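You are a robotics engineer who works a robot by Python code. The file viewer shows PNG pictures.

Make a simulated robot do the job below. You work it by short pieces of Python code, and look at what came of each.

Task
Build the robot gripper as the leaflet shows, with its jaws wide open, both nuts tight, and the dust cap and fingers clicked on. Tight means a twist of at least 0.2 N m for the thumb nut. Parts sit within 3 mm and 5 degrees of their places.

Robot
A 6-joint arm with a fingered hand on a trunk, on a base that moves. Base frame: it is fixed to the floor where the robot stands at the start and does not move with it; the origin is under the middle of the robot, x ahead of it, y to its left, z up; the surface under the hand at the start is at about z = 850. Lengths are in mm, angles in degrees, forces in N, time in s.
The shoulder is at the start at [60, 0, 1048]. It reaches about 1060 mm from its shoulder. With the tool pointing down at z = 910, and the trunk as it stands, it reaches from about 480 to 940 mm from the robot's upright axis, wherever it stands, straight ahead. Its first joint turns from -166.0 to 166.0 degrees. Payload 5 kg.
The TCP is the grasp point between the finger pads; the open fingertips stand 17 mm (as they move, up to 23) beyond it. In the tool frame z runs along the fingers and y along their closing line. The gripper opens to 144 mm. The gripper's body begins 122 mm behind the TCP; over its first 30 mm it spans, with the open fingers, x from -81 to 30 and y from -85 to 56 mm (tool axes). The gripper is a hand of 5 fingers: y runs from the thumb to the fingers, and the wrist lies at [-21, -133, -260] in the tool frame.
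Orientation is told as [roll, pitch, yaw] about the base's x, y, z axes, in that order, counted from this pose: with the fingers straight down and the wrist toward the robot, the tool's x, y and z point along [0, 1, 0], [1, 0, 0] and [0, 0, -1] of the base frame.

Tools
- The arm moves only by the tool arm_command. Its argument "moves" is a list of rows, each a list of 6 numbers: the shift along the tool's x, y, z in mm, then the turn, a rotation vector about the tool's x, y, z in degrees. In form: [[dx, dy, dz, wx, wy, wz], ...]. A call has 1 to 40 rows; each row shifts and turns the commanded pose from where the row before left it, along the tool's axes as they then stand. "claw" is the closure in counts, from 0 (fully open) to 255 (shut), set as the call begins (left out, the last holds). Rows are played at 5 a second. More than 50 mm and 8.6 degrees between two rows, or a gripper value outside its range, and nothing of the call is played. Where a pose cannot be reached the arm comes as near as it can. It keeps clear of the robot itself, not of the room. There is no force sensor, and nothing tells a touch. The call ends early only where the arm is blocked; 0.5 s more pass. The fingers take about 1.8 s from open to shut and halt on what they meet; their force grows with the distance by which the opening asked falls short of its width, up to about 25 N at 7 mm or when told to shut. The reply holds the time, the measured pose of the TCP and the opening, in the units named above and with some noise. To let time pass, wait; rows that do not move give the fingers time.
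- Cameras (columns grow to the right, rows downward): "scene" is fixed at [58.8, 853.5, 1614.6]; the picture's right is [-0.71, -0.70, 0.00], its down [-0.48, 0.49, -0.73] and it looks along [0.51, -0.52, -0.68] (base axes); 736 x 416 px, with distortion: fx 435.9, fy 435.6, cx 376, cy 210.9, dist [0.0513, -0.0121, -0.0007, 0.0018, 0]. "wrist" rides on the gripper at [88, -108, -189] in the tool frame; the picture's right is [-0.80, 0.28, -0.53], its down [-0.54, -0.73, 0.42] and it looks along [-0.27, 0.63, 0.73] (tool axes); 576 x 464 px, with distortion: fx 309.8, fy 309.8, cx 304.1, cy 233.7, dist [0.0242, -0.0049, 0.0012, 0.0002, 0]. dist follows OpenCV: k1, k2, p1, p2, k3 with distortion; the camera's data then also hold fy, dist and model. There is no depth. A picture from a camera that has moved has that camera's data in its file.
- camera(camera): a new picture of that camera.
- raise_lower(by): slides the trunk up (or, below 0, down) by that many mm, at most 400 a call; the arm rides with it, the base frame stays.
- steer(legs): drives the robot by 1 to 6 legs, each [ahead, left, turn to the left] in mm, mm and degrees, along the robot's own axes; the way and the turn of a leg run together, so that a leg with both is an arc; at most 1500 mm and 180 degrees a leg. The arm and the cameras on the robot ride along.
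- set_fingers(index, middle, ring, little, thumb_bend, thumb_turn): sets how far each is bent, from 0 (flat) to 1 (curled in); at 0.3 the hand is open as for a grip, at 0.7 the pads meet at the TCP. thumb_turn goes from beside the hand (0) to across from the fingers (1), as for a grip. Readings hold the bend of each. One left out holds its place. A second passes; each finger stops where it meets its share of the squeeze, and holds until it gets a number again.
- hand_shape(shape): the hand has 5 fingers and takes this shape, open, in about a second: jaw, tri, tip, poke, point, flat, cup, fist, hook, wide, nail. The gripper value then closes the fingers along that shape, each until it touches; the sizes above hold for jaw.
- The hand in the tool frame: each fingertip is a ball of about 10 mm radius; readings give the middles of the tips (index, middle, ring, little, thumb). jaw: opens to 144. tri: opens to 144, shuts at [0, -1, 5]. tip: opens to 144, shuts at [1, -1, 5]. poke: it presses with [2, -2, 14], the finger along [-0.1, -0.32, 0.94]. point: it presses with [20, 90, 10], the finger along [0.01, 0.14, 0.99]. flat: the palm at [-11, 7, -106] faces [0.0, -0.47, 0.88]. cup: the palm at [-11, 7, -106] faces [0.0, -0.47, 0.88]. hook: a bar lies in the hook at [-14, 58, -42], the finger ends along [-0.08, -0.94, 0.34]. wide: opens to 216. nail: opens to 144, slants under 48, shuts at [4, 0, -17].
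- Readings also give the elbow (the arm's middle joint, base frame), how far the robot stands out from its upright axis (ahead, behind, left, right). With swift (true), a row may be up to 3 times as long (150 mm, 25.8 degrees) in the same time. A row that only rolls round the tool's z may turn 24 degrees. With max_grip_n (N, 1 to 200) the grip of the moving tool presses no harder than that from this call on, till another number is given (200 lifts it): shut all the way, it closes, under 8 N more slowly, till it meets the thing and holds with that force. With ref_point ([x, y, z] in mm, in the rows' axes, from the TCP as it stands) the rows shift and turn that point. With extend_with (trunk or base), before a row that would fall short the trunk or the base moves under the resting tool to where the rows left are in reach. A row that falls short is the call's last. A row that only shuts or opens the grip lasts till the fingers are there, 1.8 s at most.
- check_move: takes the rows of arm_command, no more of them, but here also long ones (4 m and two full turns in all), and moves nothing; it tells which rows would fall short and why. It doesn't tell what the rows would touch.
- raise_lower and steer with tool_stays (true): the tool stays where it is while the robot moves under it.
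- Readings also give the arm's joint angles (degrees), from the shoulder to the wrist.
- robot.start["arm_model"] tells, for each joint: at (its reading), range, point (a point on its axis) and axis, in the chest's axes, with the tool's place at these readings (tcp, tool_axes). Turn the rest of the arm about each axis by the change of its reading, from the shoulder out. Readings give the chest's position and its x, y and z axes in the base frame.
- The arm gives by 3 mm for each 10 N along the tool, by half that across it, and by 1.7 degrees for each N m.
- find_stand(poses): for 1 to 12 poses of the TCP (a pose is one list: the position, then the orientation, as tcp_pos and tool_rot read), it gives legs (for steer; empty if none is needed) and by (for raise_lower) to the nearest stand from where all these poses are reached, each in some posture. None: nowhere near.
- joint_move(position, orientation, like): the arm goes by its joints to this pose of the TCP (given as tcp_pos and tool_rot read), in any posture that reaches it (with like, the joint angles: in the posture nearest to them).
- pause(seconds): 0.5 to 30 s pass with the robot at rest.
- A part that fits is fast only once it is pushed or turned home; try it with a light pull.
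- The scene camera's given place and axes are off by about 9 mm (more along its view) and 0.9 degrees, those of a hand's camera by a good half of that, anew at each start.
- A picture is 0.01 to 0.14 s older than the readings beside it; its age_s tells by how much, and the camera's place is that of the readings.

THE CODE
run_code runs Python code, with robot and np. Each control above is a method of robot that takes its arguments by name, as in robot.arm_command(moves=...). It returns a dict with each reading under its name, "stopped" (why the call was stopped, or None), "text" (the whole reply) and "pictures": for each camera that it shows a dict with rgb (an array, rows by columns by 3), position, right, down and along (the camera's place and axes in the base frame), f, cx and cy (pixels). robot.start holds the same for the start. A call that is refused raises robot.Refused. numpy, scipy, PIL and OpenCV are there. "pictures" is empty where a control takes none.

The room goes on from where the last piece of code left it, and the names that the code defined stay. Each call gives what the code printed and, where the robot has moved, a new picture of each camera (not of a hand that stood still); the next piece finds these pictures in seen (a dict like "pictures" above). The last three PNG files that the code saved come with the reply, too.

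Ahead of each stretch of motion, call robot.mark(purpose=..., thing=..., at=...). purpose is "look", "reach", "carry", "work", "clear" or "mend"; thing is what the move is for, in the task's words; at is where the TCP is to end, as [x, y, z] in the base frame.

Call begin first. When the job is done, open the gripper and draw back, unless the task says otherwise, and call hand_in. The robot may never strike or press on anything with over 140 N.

Request:
begin()

```text
The code runs in /workdir/runs/start0.
time: 0.0
tcp_pos: [514.5, -102.0, 1170.8]
tool_rot: [-0.1, 0.0, 0.0]
gripper_width: 143.6
shape: jaw
bend: [0.3, 0.3, 0.3, 0.3, 0.3, 0.97]
fingertips: [[9.1, 81.1, 5.7], [-16.0, 81.7, 6.0], [-39.7, 82.5, -0.6], [-60.7, 79.5, -26.2], [-0.1, -83.1, 3.0]]
joint angles: [21.0, -17.1, 0.0, 107.6, -2.4, 64.8, -43.4]
elbow: [-1.0, 23.9, 1398.2]
trunk travel left (down, up): [-457.0, 133.0]
robot x, y, heading: [-0.5, 0.1, -0.0]
stands out: [623.0, 319.0, 319.0, 319.0]
chest position: [1.0, 0.4, 1048.8]
chest axes: [[1.0, 0.0, -0.0003], [0.0, 1.0, -0.0002], [0.0003, 0.0002, 1.0]]
at 0 s; pictures: scene, wrist
```

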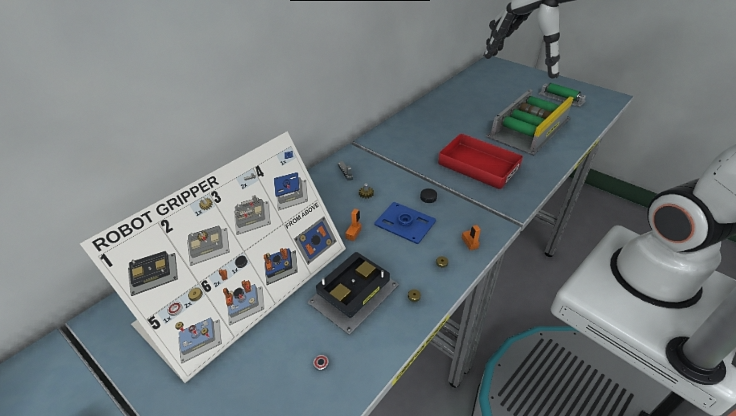

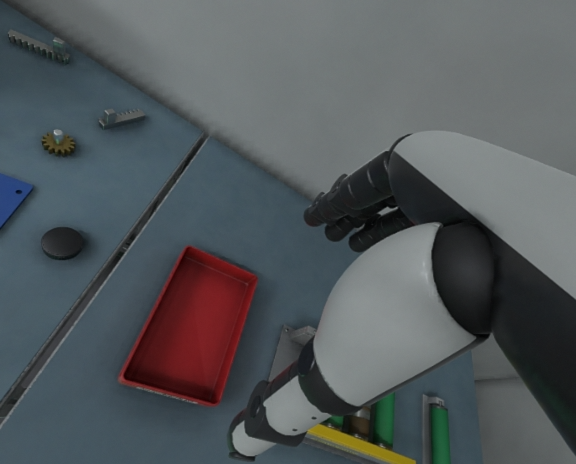

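```python
from PIL import Image
import cv2, json
S=robot.start
print({k:v for k,v in S.items() if k not in('pictures','text')})
for n,p in S['pictures'].items():
    print(n,{k:v for k,v in p.items() if k!='rgb'})
def crop(img,box,s,name):
    im=Image.fromarray(img).crop(box); im=im.resize((im.width*s,im.height*s),Image.LANCZOS); im.save(name)
sc=S['pictures']['scene']['rgb']
crop(sc,(70,120,360,390),5,'leaf.png')
crop(sc,(290,140,500,390),5,'parts.png')
```

```text
{'stopped': None, 'time': 0.0, 'tcp_pos': [514.5, -102.0, 1170.8], 'tool_rot': [-0.1, 0.0, 0.0], 'gripper_width': 143.6, 'shape': 'jaw', 'bend': [0.3, 0.3, 0.3, 0.3, 0.3, 0.97], 'fingertips': [[9.1, 81.1, 5.7], [-16.0, 81.7, 6.0], [-39.7, 82.5, -0.6], [-60.7, 79.5, -26.2], [-0.1, -83.1, 3.0]], 'joint angles': [21.0, -17.1, 0.0, 107.6, -2.4, 64.8, -43.4], 'elbow': [-1.0, 23.9, 1398.2], 'trunk travel left (down, up)': [-457.0, 133.0], 'robot x, y, heading': [-0.5, 0.1, -0.0], 'stands out': [623.0, 319.0, 319.0, 319.0], 'chest position': [1.0, 0.4, 1048.8], 'chest axes': [[1.0, 0.0, -0.0003], [0.0, 1.0, -0.0002], [0.0003, 0.0002, 1.0]], 'arm_model': {'at': [20.96, -17.12, 0.0, 107.64, -2.44, 64.82, -43.41], 'range': [[-164.0, 164.0], [-84.0, 118.0], [0.0, 0.0], [2.0, 147.0], [-164.0, 164.0], [-164.0, 164.0], [-172.0, 172.0]], 'point': [[59.7, -0.2, -171.4], [59.6, -0.2, 0.3], [30.4, 10.9, 101.7], [-2.8, 23.6, 349.8], [120.1, -23.5, 387.8], [380.6, -123.3, 385.4], [422.8, -123.3, 329.5]], 'axis': [[0.0003, 0.0002, -1.0], [0.3577, 0.9338, 0.0003], [0.0, 0.0, 0.0], [0.3577, 0.9338, 0.0003], [0.9338, -0.3577, -0.0088], [0.7763, 0.6291, -0.0409], [0.6021, 0.0001, -0.7984]], 'slides': [False, False, False, False, False, False, False], 'tcp': [514.1, -102.0, 125.2], 'tool_axes': [[0.0, 1.0, 0.0001], [1.0, 0.0, 0.0004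], [0.0004, 0.0001, -1.0]]}}
scene {'position': array([  58.8,  853.5, 1614.6]), 'right': array([-0.7141, -0.7   ,  0.    ]), 'down': array([-0.4769,  0.4865, -0.7321]), 'along': array([ 0.5125, -0.5228, -0.6812]), 'f': 435.9, 'cx': 376.0, 'cy': 210.9, 'fy': 435.6, 'dist': array([ 0.0513, -0.0121, -0.0007,  0.0018,  0.    ]), 'model': 'radial', 'age_s': 0.044}
wrist {'position': array([ 408. ,  -14.8, 1360.5]), 'right': array([ 0.2843, -0.7969,  0.533 ]), 'down': array([-0.7258, -0.5422, -0.4235]), 'along': array([ 0.6264, -0.2665, -0.7325]), 'f': 309.8, 'cx': 304.1, 'cy': 233.7, 'fy': 309.8, 'dist': array([ 0.0242, -0.0049,  0.0012,  0.0002,  0.    ]), 'model': 'radial', 'age_s': 0.043}
at 0 s; pictures: leaf.png, parts.png
```

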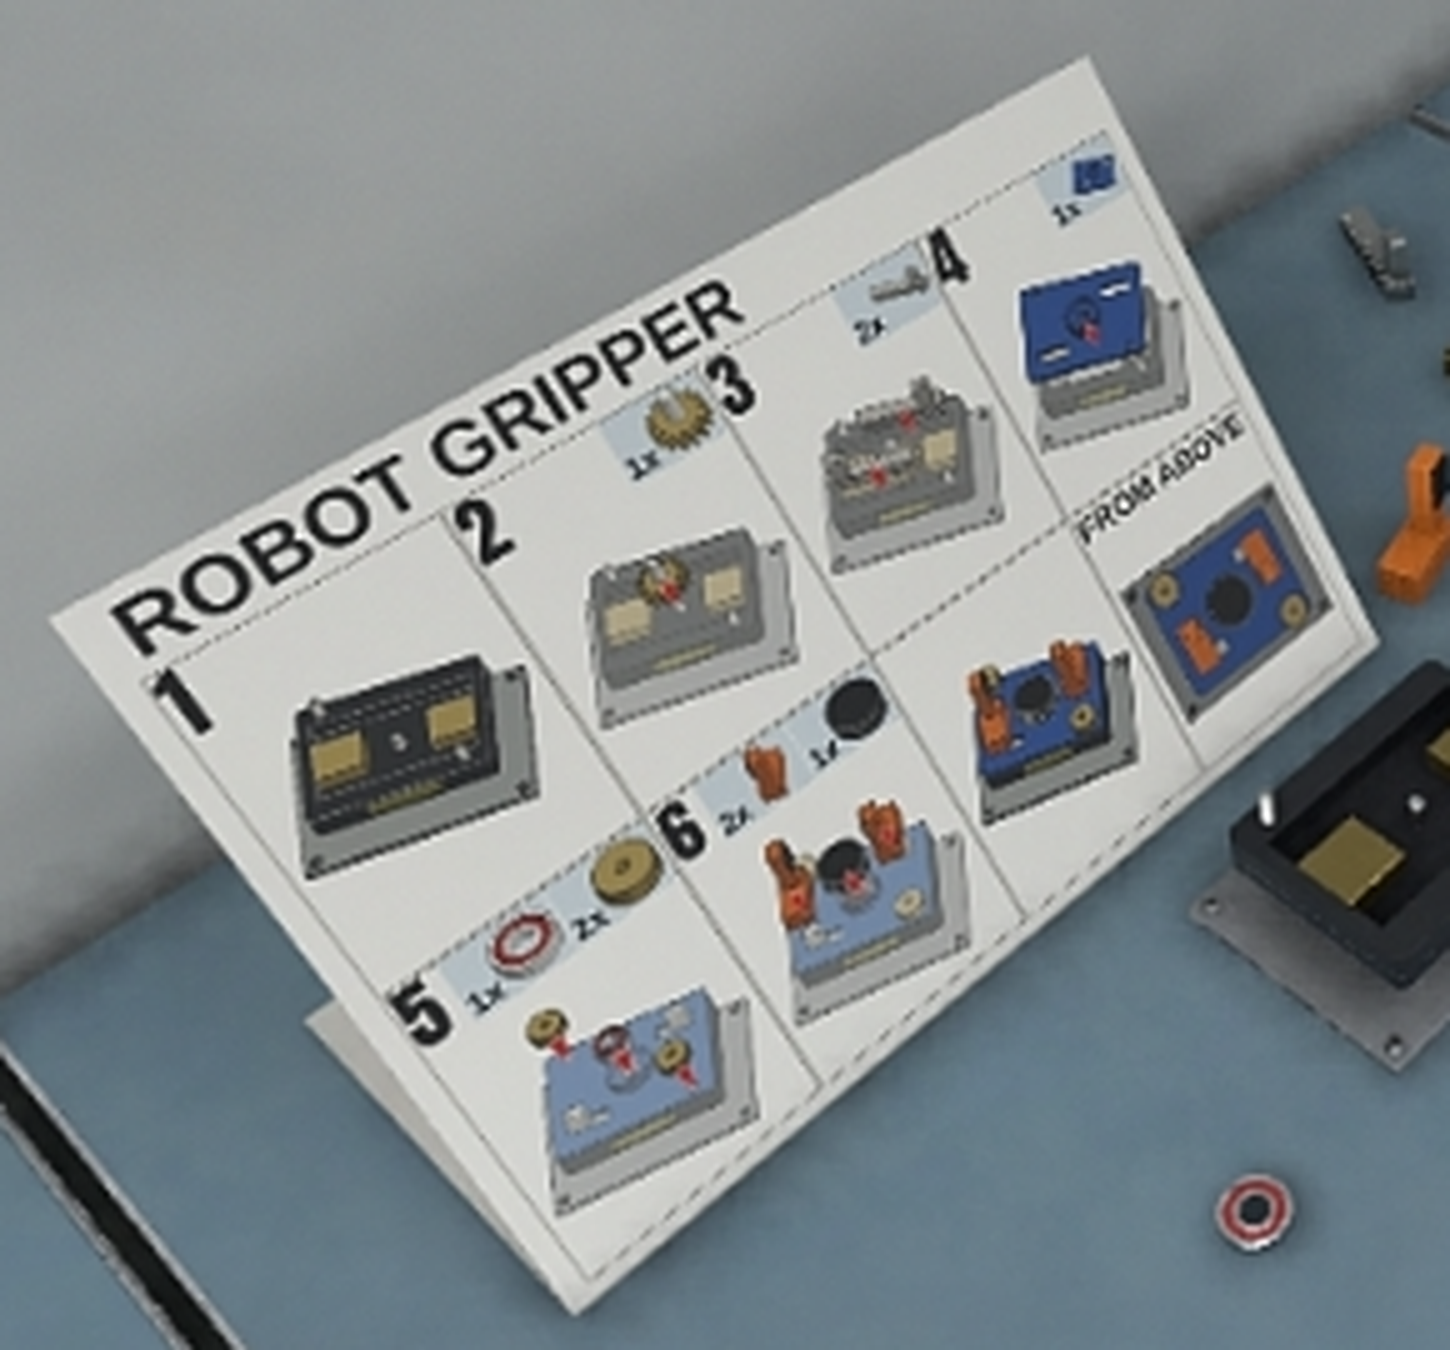

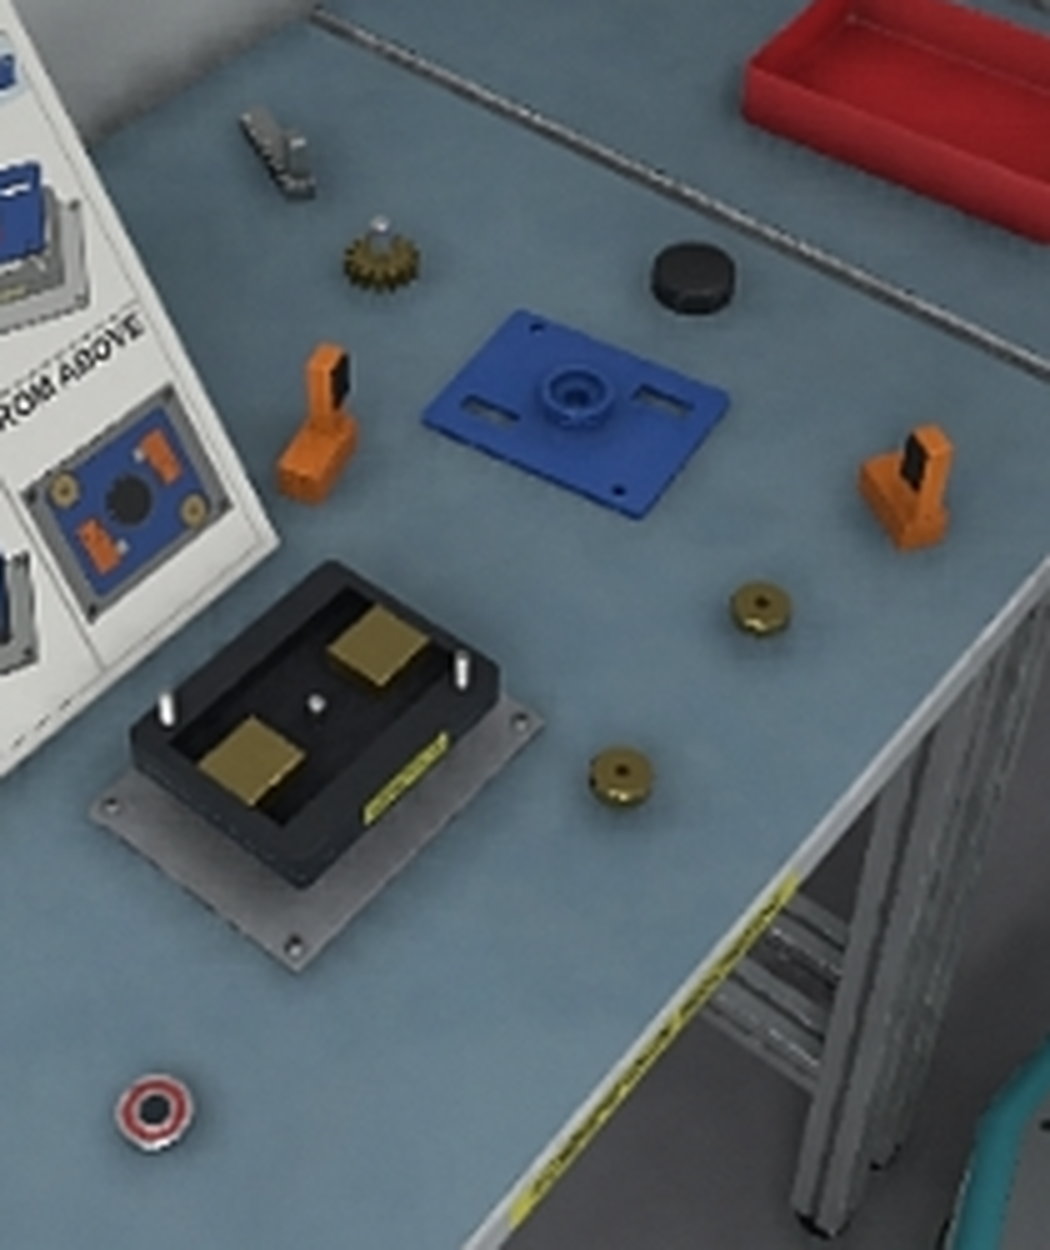

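```python
from scipy.spatial.transform import Rotation as Rot
def ray(p,uv):
    K=np.array([[p['f'],0,p['cx']],[0,p['fy'],p['cy']],[0,0,1.]])
    q=cv2.undistortPoints(np.array(uv,float).reshape(-1,1,2),K,np.array(p['dist'],float)).reshape(-1,2)
    d=q[:,:1]*p['right']+q[:,1:]*p['down']+p['along']
    return d/np.linalg.norm(d,axis=1,keepdims=True)
def onz(p,uv,z):
    d=ray(p,uv); t=(z-p['position'][2])/d[:,2]
    return (p['position']+d*t[:,None]).squeeze()
def proj(p,X):
    X=np.array(X,float).reshape(-1,3)-p['position']
    x=X@p['right'];y=X@p['down'];z=X@p['along']
    x=x/z;y=y/z
    k1,k2,p1,p2,k3=p['dist']; r2=x*x+y*y; k=1+k1*r2+k2*r2*r2+k3*r2**3
    xd=x*k+2*p1*x*y+p2*(r2+2*x*x); yd=y*k+p1*(r2+2*y*y)+2*p2*x*y
    return np.stack([p['f']*xd+p['cx'],p['fy']*yd+p['cy']],1).squeeze()
def avg(cam,n=8):
    ps=[robot.camera(camera=cam)['pictures'][cam] for i in range(n)]
    p=dict(ps[-1]); p['rgb']=np.clip(np.mean([q['rgb'].astype(float) for q in ps],0)+.5,0,255).astype(np.uint8)
    for k in('position','right','down','along'): p[k]=np.mean([q[k] for q in ps],0)
    return p
def ortho(p,xr,yr,z,s,name=None,grid=10,gamma=1):
    # picture up = +x, left = +y
    xs=np.arange(xr[1],xr[0],-1/s); ys=np.arange(yr[1],yr[0],-1/s)
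    Y,X=np.meshgrid(ys,xs); P=np.stack([X,Y,np.full_like(X,z)],-1).reshape(-1,3)
    uv=proj(p,P).reshape(len(xs),len(ys),2).astype(np.float32)
    im=cv2.remap(p['rgb'],uv[...,0],uv[...,1],cv2.INTER_CUBIC)
    if gamma!=1: im=(255*(im/255.)**gamma).astype(np.uint8)
    im=np.ascontiguousarray(im)
    if grid:
        for x in range(int(np.ceil(xr[0]/grid))*grid,int(xr[1]),grid):
            r=int(round((xr[1]-x)*s)); cv2.line(im,(0,r),(8,r),(255,255,0),1); cv2.putText(im,str(x),(10,r+4),0,.4,(255,255,0),1)
            for y in range(int(np.ceil(yr[0]/grid))*grid,int(yr[1]),grid):
                c=int(round((yr[1]-y)*s)); cv2.circle(im,(c,r),1,(255,255,0),-1)
        for y in range(int(np.ceil(yr[0]/grid))*grid,int(yr[1]),grid):
            c=int(round((yr[1]-y)*s)); cv2.line(im,(c,0),(c,8),(255,255,0),1); cv2.putText(im,str(y),(c-12,20),0,.4,(255,255,0),1)
    if name: Image.fromarray(im).save(name)
    return im
sc0=avg('scene',16); wr0=avg('wrist',8)
ortho(sc0,(330,900),(0,750),850,2,'o.png',50)
ortho(wr0,(330,900),(-100,400),850,2,'o2.png',50)
# rectify leaflet
src=np.float32([[80.5,243.5],[287.5,131],[346,248.5],[185.5,383]])
H=cv2.getPerspectiveTransform(src,np.float32([[0,0],[1600,0],[1600,1000],[0,1000]]))
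Image.fromarray(cv2.warpPerspective(sc0['rgb'],H,(1600,1000),flags=cv2.INTER_LANCZOS4)).save('leaf.png')
```

```text
at 0 s; pictures: o.png, o2.png, leaf.png
```

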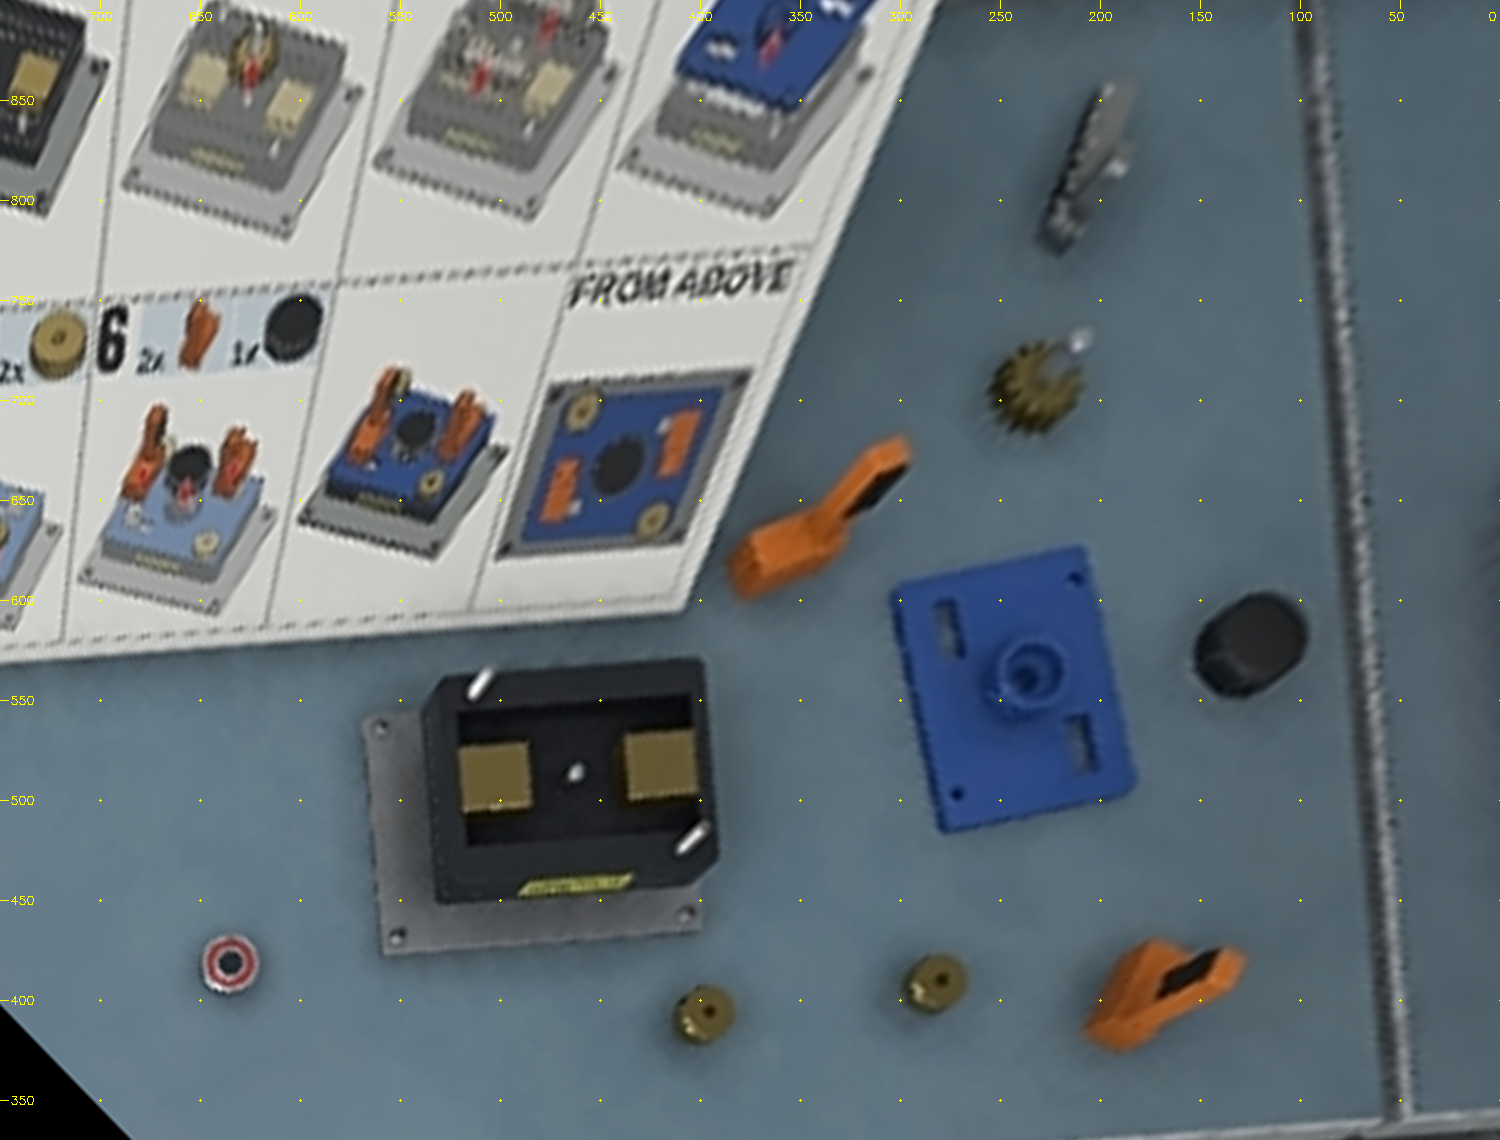

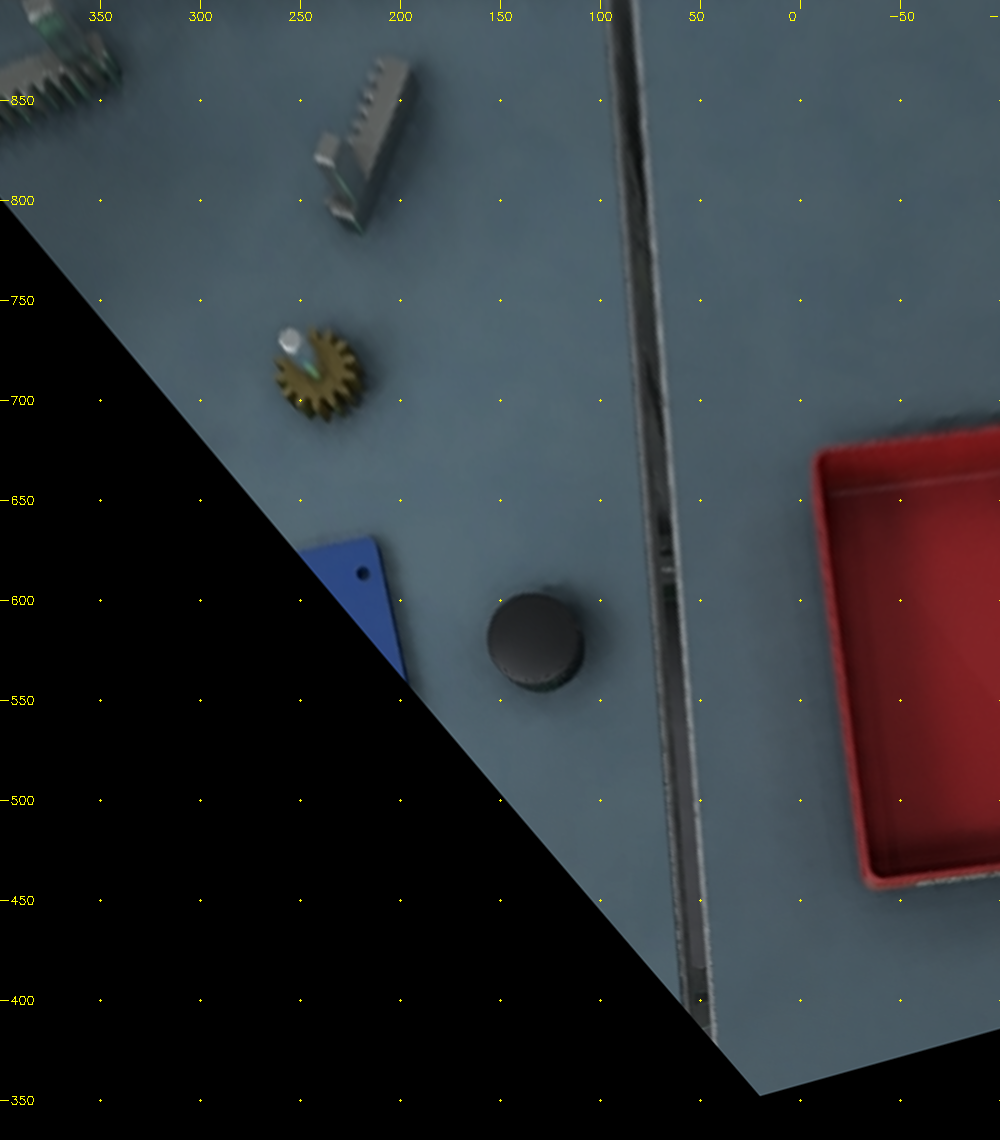

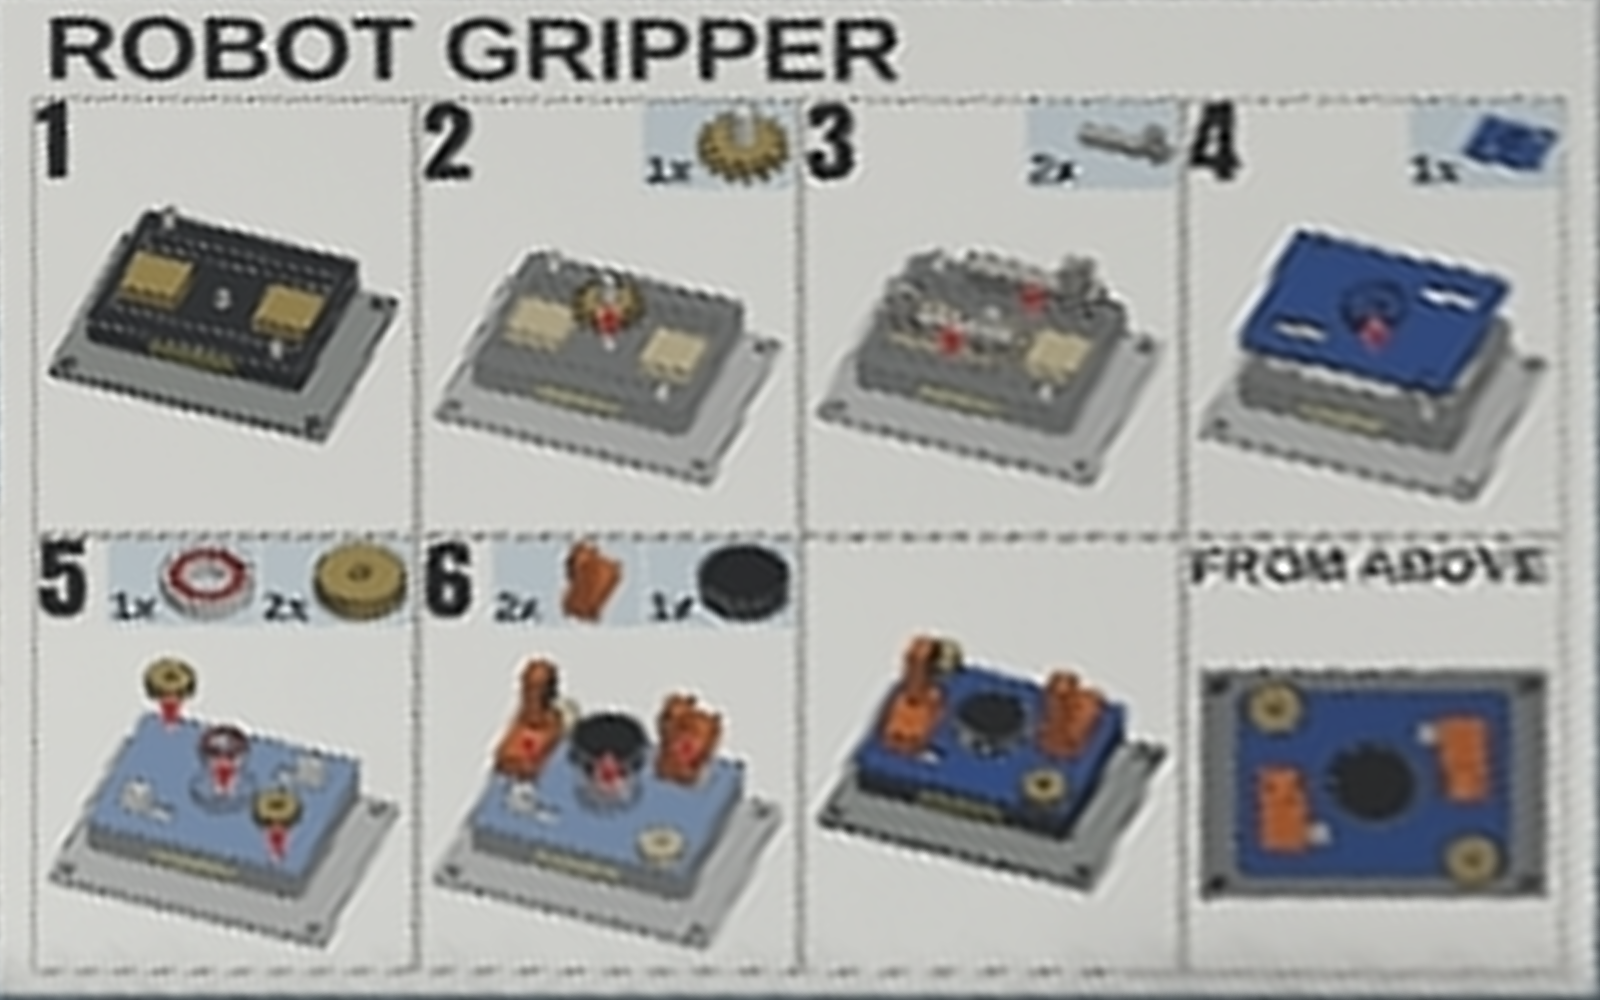

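```python
from scipy.optimize import least_squares
cs=np.array([[80.3,243.3],[287.6,130.8],[345.8,248.2],[185.2,382.8]])  # TL TR BR BL
def leaf(q):
    x,y,yaw,w,h,tilt=q
    u=np.array([-np.sin(yaw),np.cos(yaw),0]); f=np.array([np.cos(yaw),np.sin(yaw),0])
    BR=np.array([x,y,852]); up=f*np.sin(tilt)+np.array([0,0,np.cos(tilt)])
    return np.array([BR+u*w+up*h,BR+up*h,BR,BR+u*w])
r=least_squares(lambda q:(proj(sc0,leaf(q))-cs).ravel(),[594,408,0.05,450,300,.5])
print(r.x,np.degrees(r.x[[2,5]]),r.fun); LEAF=leaf(r.x); print(LEAF)
print(onz(sc0,[[131,324],[63,325],[361,414],[520,228],[632,97]],850))
crop(wr0['rgb'],(0,10,170,170),8,'a.png')
crop(sc0['rgb'],(300,240,405,340),12,'b.png')
crop(sc0['rgb'],(330,150,490,275),9,'c.png')
```

```text
[5.92409345e+02 4.10315632e+02 7.57008673e-02 4.19683029e+02
 3.00614036e+02 5.22430983e-01] [ 4.3373402  29.93309039] [-0.21538826  0.19966045  0.04440339 -0.06322389  0.07367183  0.2063818
  0.1586235  -0.32982557]
[[ 710.24260405  840.14121949 1112.51474171]
 [ 741.98263804  421.66013875 1112.51474171]
 [ 592.40934476  410.31563207  852.        ]
 [ 560.66931077  828.79671281  852.        ]]
[[ 750.88553932  844.5350637   850.        ]
 [ 843.97451344  936.67382863  850.        ]
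 [ 296.43155067  648.02393226  850.        ]
 [ 338.48536027   63.49950533  850.        ]
 [ 405.8922482  -771.30815212  850.        ]]
at 0 s; pictures: a.png, b.png, c.png
```

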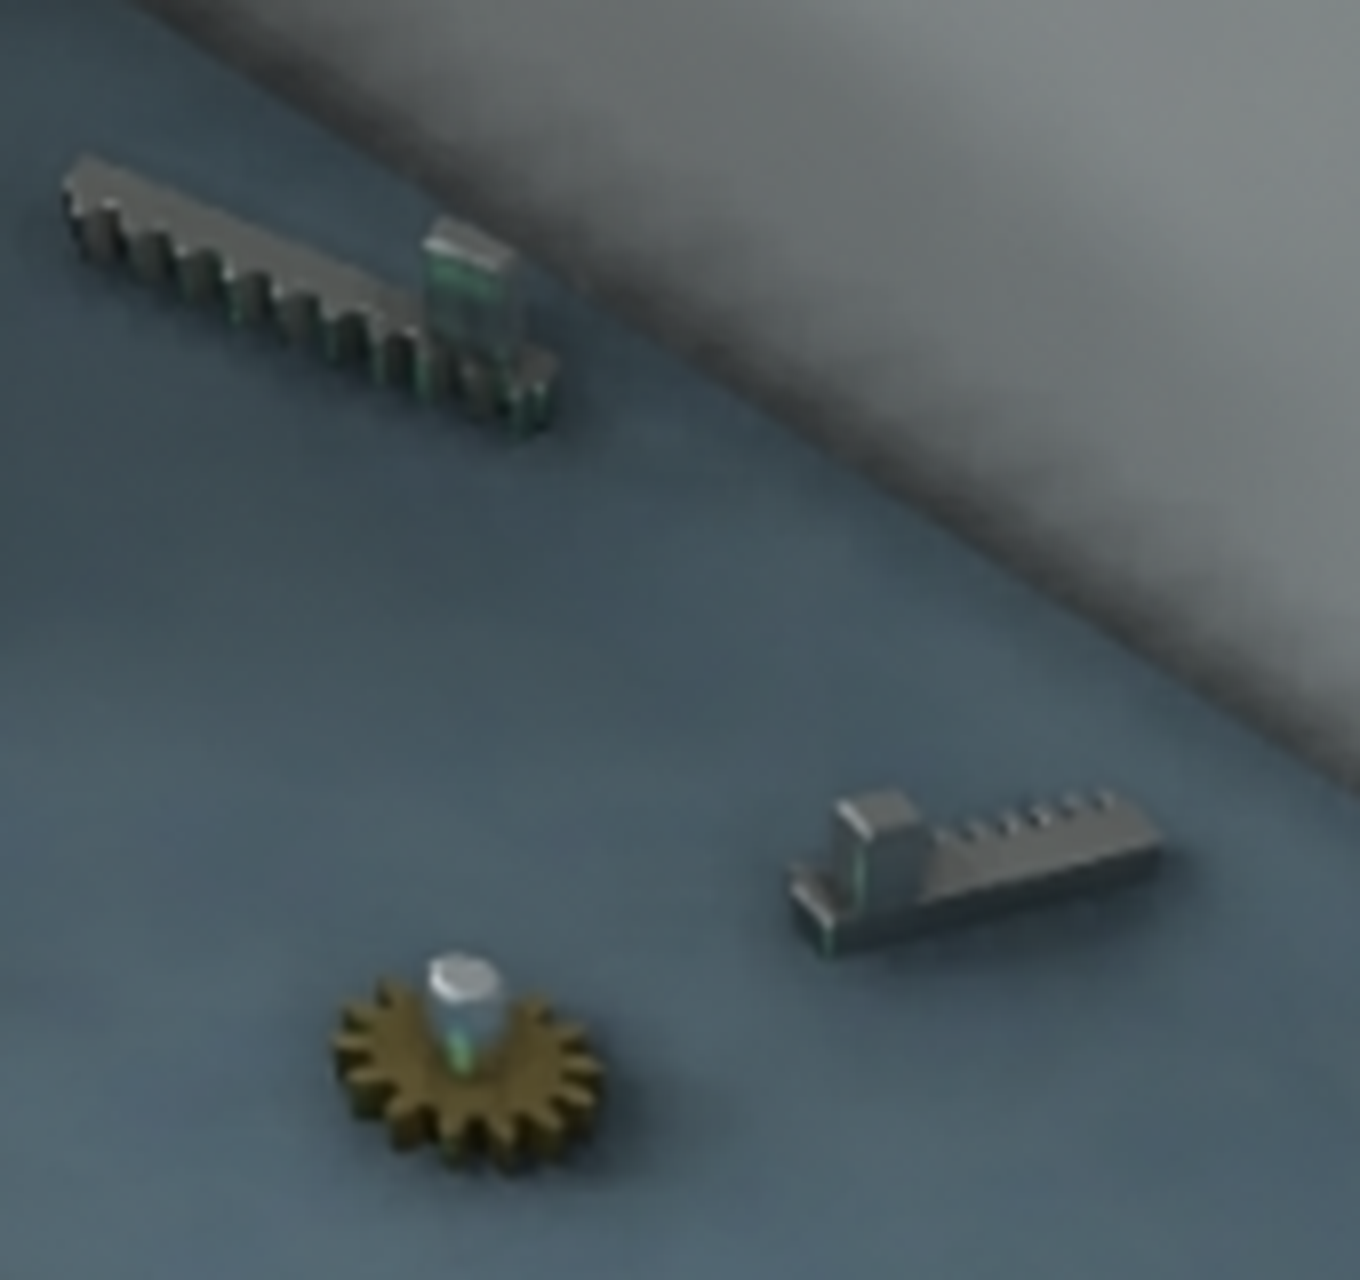

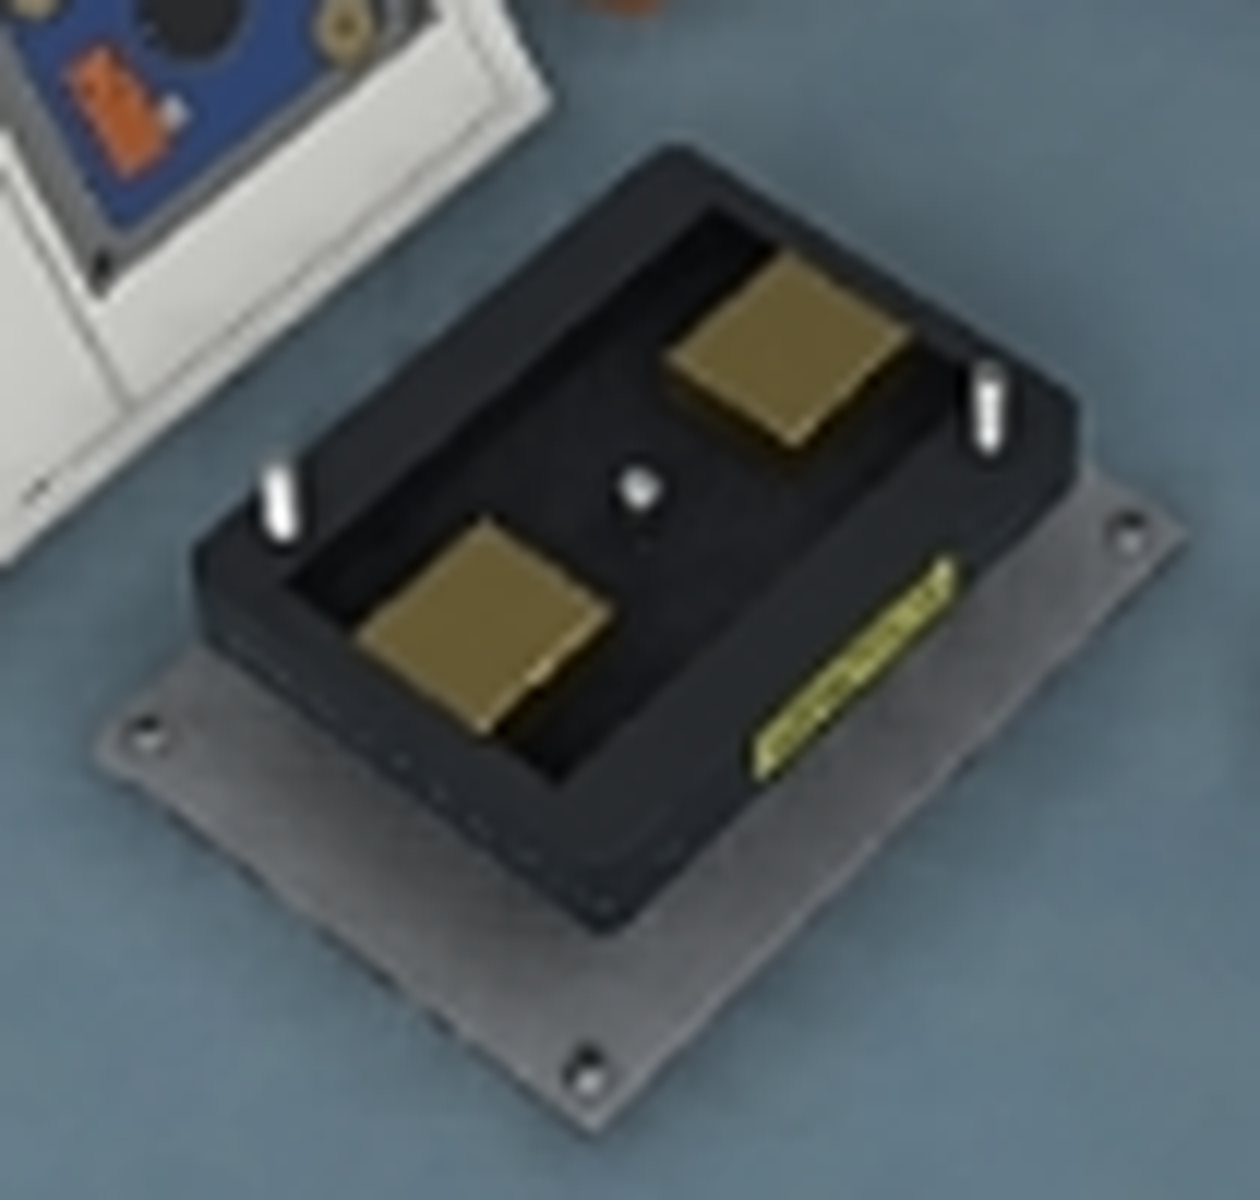

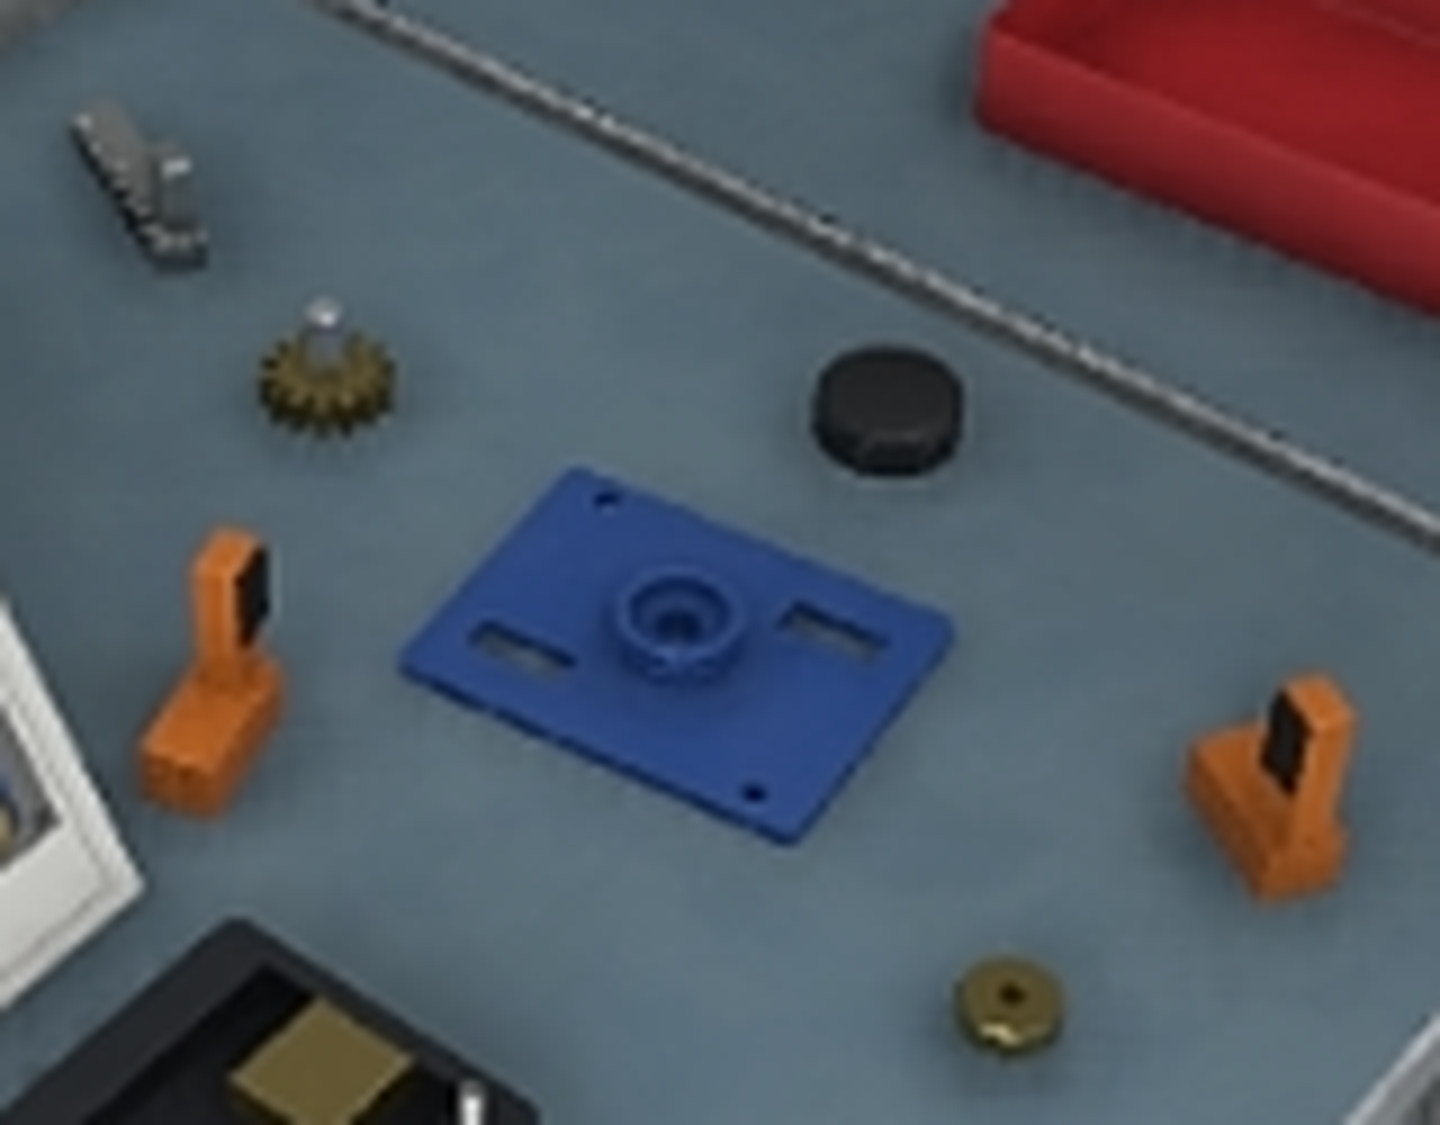

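```python
import time, pickle
R0=np.array([[0,1,0],[1,0,0],[0,0,-1.]]).T
def RR(rpy): return Rot.from_euler('xyz',rpy,degrees=True).as_matrix()@R0
def rpy_of(R): return Rot.from_matrix(R@R0.T).as_euler('xyz',degrees=True)
def ORI(yaw,lean=0,pitch=0):
    # lean: about the closing line (+ = top of the hand toward the little finger side); pitch: about tool x
    return Rot.from_euler('xyz',[lean,pitch,yaw],degrees=True).as_matrix()@R0
CMD={'p':np.array(S['tcp_pos'],float),'R':RR([0,0,0])}
def mkrows(wps,step=40,astep=7,p=None,R=None):
    p=CMD['p'].copy() if p is None else np.array(p,float); R=CMD['R'].copy() if R is None else R
    rows=[]
    for w in wps:
        p1=np.array(w[0],float); R1=R if w[1] is None else w[1]; st=w[2] if len(w)>2 else step
        rv=Rot.from_matrix(R.T@R1).as_rotvec(); 
        n=max(1,int(np.ceil(np.linalg.norm(p1-p)/st-1e-6)),int(np.ceil(np.degrees(np.linalg.norm(rv))/astep-1e-6)))
        dp=(p1-p)/n; dR=Rot.from_rotvec(rv/n).as_matrix()
        for i in range(n):
            rows.append([float(v) for v in np.r_[R.T@dp,np.degrees(rv/n)]]); R=R@dR; p=p+dp
    return rows,p,R
LAST={}
def rep(r):
    LAST['r']=r
    print('t',r['time'],'stop',r['stopped'],'tcp',r['tcp_pos'],r['tool_rot'],'cmd',CMD['p'].round(1),rpy_of(CMD['R']).round(1),'w',r['gripper_width'],'J',r['joint angles'])
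def go(wps,step=40,astep=7,hold=0,**kw):
    rows,p,R=mkrows(wps,step,astep); rows+= [[0.]*6]*hold
    r=robot.arm_command(moves=rows,**kw); CMD['p']=p; CMD['R']=R; rep(r)
    if r['stopped']: print(r['text'])
    return r
AM=S['arm_model']
def fk(q):
    T=np.eye(4); pts=[]
    for a,a0,pt,ax in zip(q,AM['at'],AM['point'],AM['axis']):
        pt=np.array(pt); pts.append(T[:3,:3]@pt+T[:3,3])
        if np.linalg.norm(ax)==0: continue
        R=Rot.from_rotvec(np.array(ax)/np.linalg.norm(ax)*np.radians(a-a0)).as_matrix()
        M=np.eye(4); M[:3,:3]=R; M[:3,3]=pt-R@pt; T=T@M
    return T[:3,:3]@np.array(AM['tcp'])+T[:3,3], T[:3,:3]@np.array(AM['tool_axes']).T, np.array(pts)
def ik(p,R,q0=None,chest=(1,0.4,1045.6)):
    q0=np.array(AM['at'] if q0 is None else q0,float); idx=[0,1,3,4,5,6]
    def f(x):
        q=q0.copy(); q[idx]=x; pp,Rr,_=fk(q)
        return np.r_[pp+chest-p,200*Rot.from_matrix(Rr.T@R).as_rotvec()]
    lo=np.array(AM['range'])[idx]
    r=least_squares(f,np.clip(q0[idx],lo[:,0]+.1,lo[:,1]-.1),bounds=(lo[:,0],lo[:,1])); q=q0.copy(); q[idx]=r.x
    return q,np.linalg.norm(r.fun),fk(q)[2]+chest
for nm,p,R in [('pin',(712,240,880),ORI(20)),('house',(485,482,910),ORI(4)),('house',(485,482,910),ORI(45)),('house',(485,482,910),ORI(94)),('house',(485,482,910),ORI(-40)),('house',(485,482,910),ORI(-86)),('r1',(803,220,880),ORI(70)),('r1',(803,220,880),ORI(-20)),('r2',(855,355,880),ORI(20)),('r2',(855,355,880),ORI(20,15)),('fing',(400,185,900),ORI(0)),('fing',(400,185,900),ORI(60)),('nut',(405,285,860),ORI(30))]:
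    q,e,pts=ik(np.array(p),R); print(nm,rpy_of(R).round(),q.round(),round(e,1),'elbow',pts[3].round(),'wrist',pts[5].round())
```

```text
pin [ 0.  0. 20.] [-18.  28.   0.  96.  -2.  22. -10.] 0.0 elbow [ 251.   62. 1340.] wrist [ 594.  174. 1140.]
house [0. 0. 4.] [-57.  22.   0. 100. -58.  50.  70.] 0.0 elbow [ 154.  144. 1358.] wrist [ 353.  451. 1170.]
house [ 0.  0. 45.] [-47.  18.   0. 106. -10.  22.   0.] 0.0 elbow [ 161.  108. 1370.] wrist [ 406.  373. 1170.]
house [ 0.  0. 94.] [-38.  28.   0.  92.  29.  54. -98.] 0.0 elbow [ 218.  122. 1341.] wrist [ 516.  350. 1170.]
house [  0.   0. -40.] [-61.  37.   0.  78. -65.  91.  86.] 0.0 elbow [ 179.  212. 1306.] wrist [ 369.  551. 1170.]
house [  0.   0. -86.] [-57.  57.   0.  43. -77. 141.  87.] 0.0 elbow [ 233.  268. 1205.] wrist [ 454.  614. 1170.]
r1 [ 0.  0. 70.] [ -7.  56.   0.  49.  17.  73. -98.] 0.0 elbow [ 374.   38. 1210.] wrist [ 777.   87. 1140.]
r1 [  0.   0. -20.] [-22.  43.   0.  72. -50.  49.  52.] 0.0 elbow [ 310.  101. 1279.] wrist [ 670.  246. 1140.]
r2 [ 0.  0. 20.] [-23.  60.   0.  42. -15.  48.  -8.] 0.0 elbow [ 361.  128. 1188.] wrist [ 737.  289. 1140.]
r2 [15.  0. 20.] [-18.  61.   0.  43.   8.  47. -21.] 0.0 elbow [ 372.  101. 1186.] wrist [ 760.  227. 1126.]
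fing [0. 0. 0.] [-38. -17.   0. 147. -57.  35.  67.] 5.8 elbow [   6.  -43. 1395.] wrist [ 274.  170. 1164.]
fing [ 0.  0. 60.] [ -11.  -13.    0.  143.   43.   40. -100.] 0.0 elbow [  23.   -7. 1400.] wrist [ 352.   59. 1160.]
nut [ 0.  0. 30.] [-40.  -5.   0. 143. -52.   9.  56.] 0.0 elbow [  69.    7. 1402.] wrist [ 300.  200. 1120.]
at 0 s; pictures: none, as the robot has not moved
```

```python
VIEWS={'w0':wr0}; 
def snap(name,n=6,cam='wrist'):
    rs=[robot.camera(camera=cam) for i in range(n)]
    ps=[r['pictures'][cam] for r in rs]
    p=dict(ps[-1]); p['rgb']=np.clip(np.mean([q['rgb'].astype(float) for q in ps],0)+.5,0,255).astype(np.uint8)
    for k in('position','right','down','along'): p[k]=np.mean([q[k] for q in ps],0)
    if 'tcp_pos' in rs[0]:
        p['tcp']=np.mean([r['tcp_pos'] for r in rs],0); p['R']=Rot.from_matrix([RR(r['tool_rot']) for r in rs]).mean().as_matrix()
        p['tips']=np.mean([r['fingertips'] for r in rs],0); p['w']=np.mean([r['gripper_width'] for r in rs])
        p['sd']=np.std([r['tcp_pos']+r['tool_rot'] for r in rs],0)
    VIEWS[name]=p; return p
p=snap('w0',12); print(p.get('tcp'),p.get('sd'))
robot.mark(purpose='reach',thing='pinion',at=[712,240,880])
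r=robot.hand_shape(shape='tip'); print(r['fingertips'],r['bend'],r['gripper_width'])
r=go([((640,190,1030),ORI(25))],claw=150); print(r['fingertips'],r['bend'])
p=snap('w1',10); print(p.get('tcp'),p.get('sd'))
crop(p['rgb'],(0,0,576,464),3,'a.png')
```

```text
None None
[[0.8, 76.3, 6.0], [-13.2, -4.5, -59.6], [-37.6, -10.5, -76.1], [-51.8, -12.7, -79.3], [-0.1, -83.1, 3.0]] [0.32, 0.9, 0.94, 0.92, 0.31, 0.97] 140.4
t 4.0 stop None tcp [637.2, 190.9, 1031.6] [-0.1, -0.2, 25.0] cmd [ 640.  190. 1030.] [ 0.  0. 25.] w 59.1 J [-13.9, 6.3, 0.0, 103.8, 1.9, 39.1, -29.0]
[[1.5, 39.2, 6.0], [-13.5, -5.4, -67.4], [-35.3, -10.1, -77.6], [-50.7, -10.1, -88.0], [0.6, -40.6, 4.6]] [0.53, 0.93, 0.95, 0.96, 0.54, 1.0]
None None
at 4 s; pictures: scene, wrist, a.png
```

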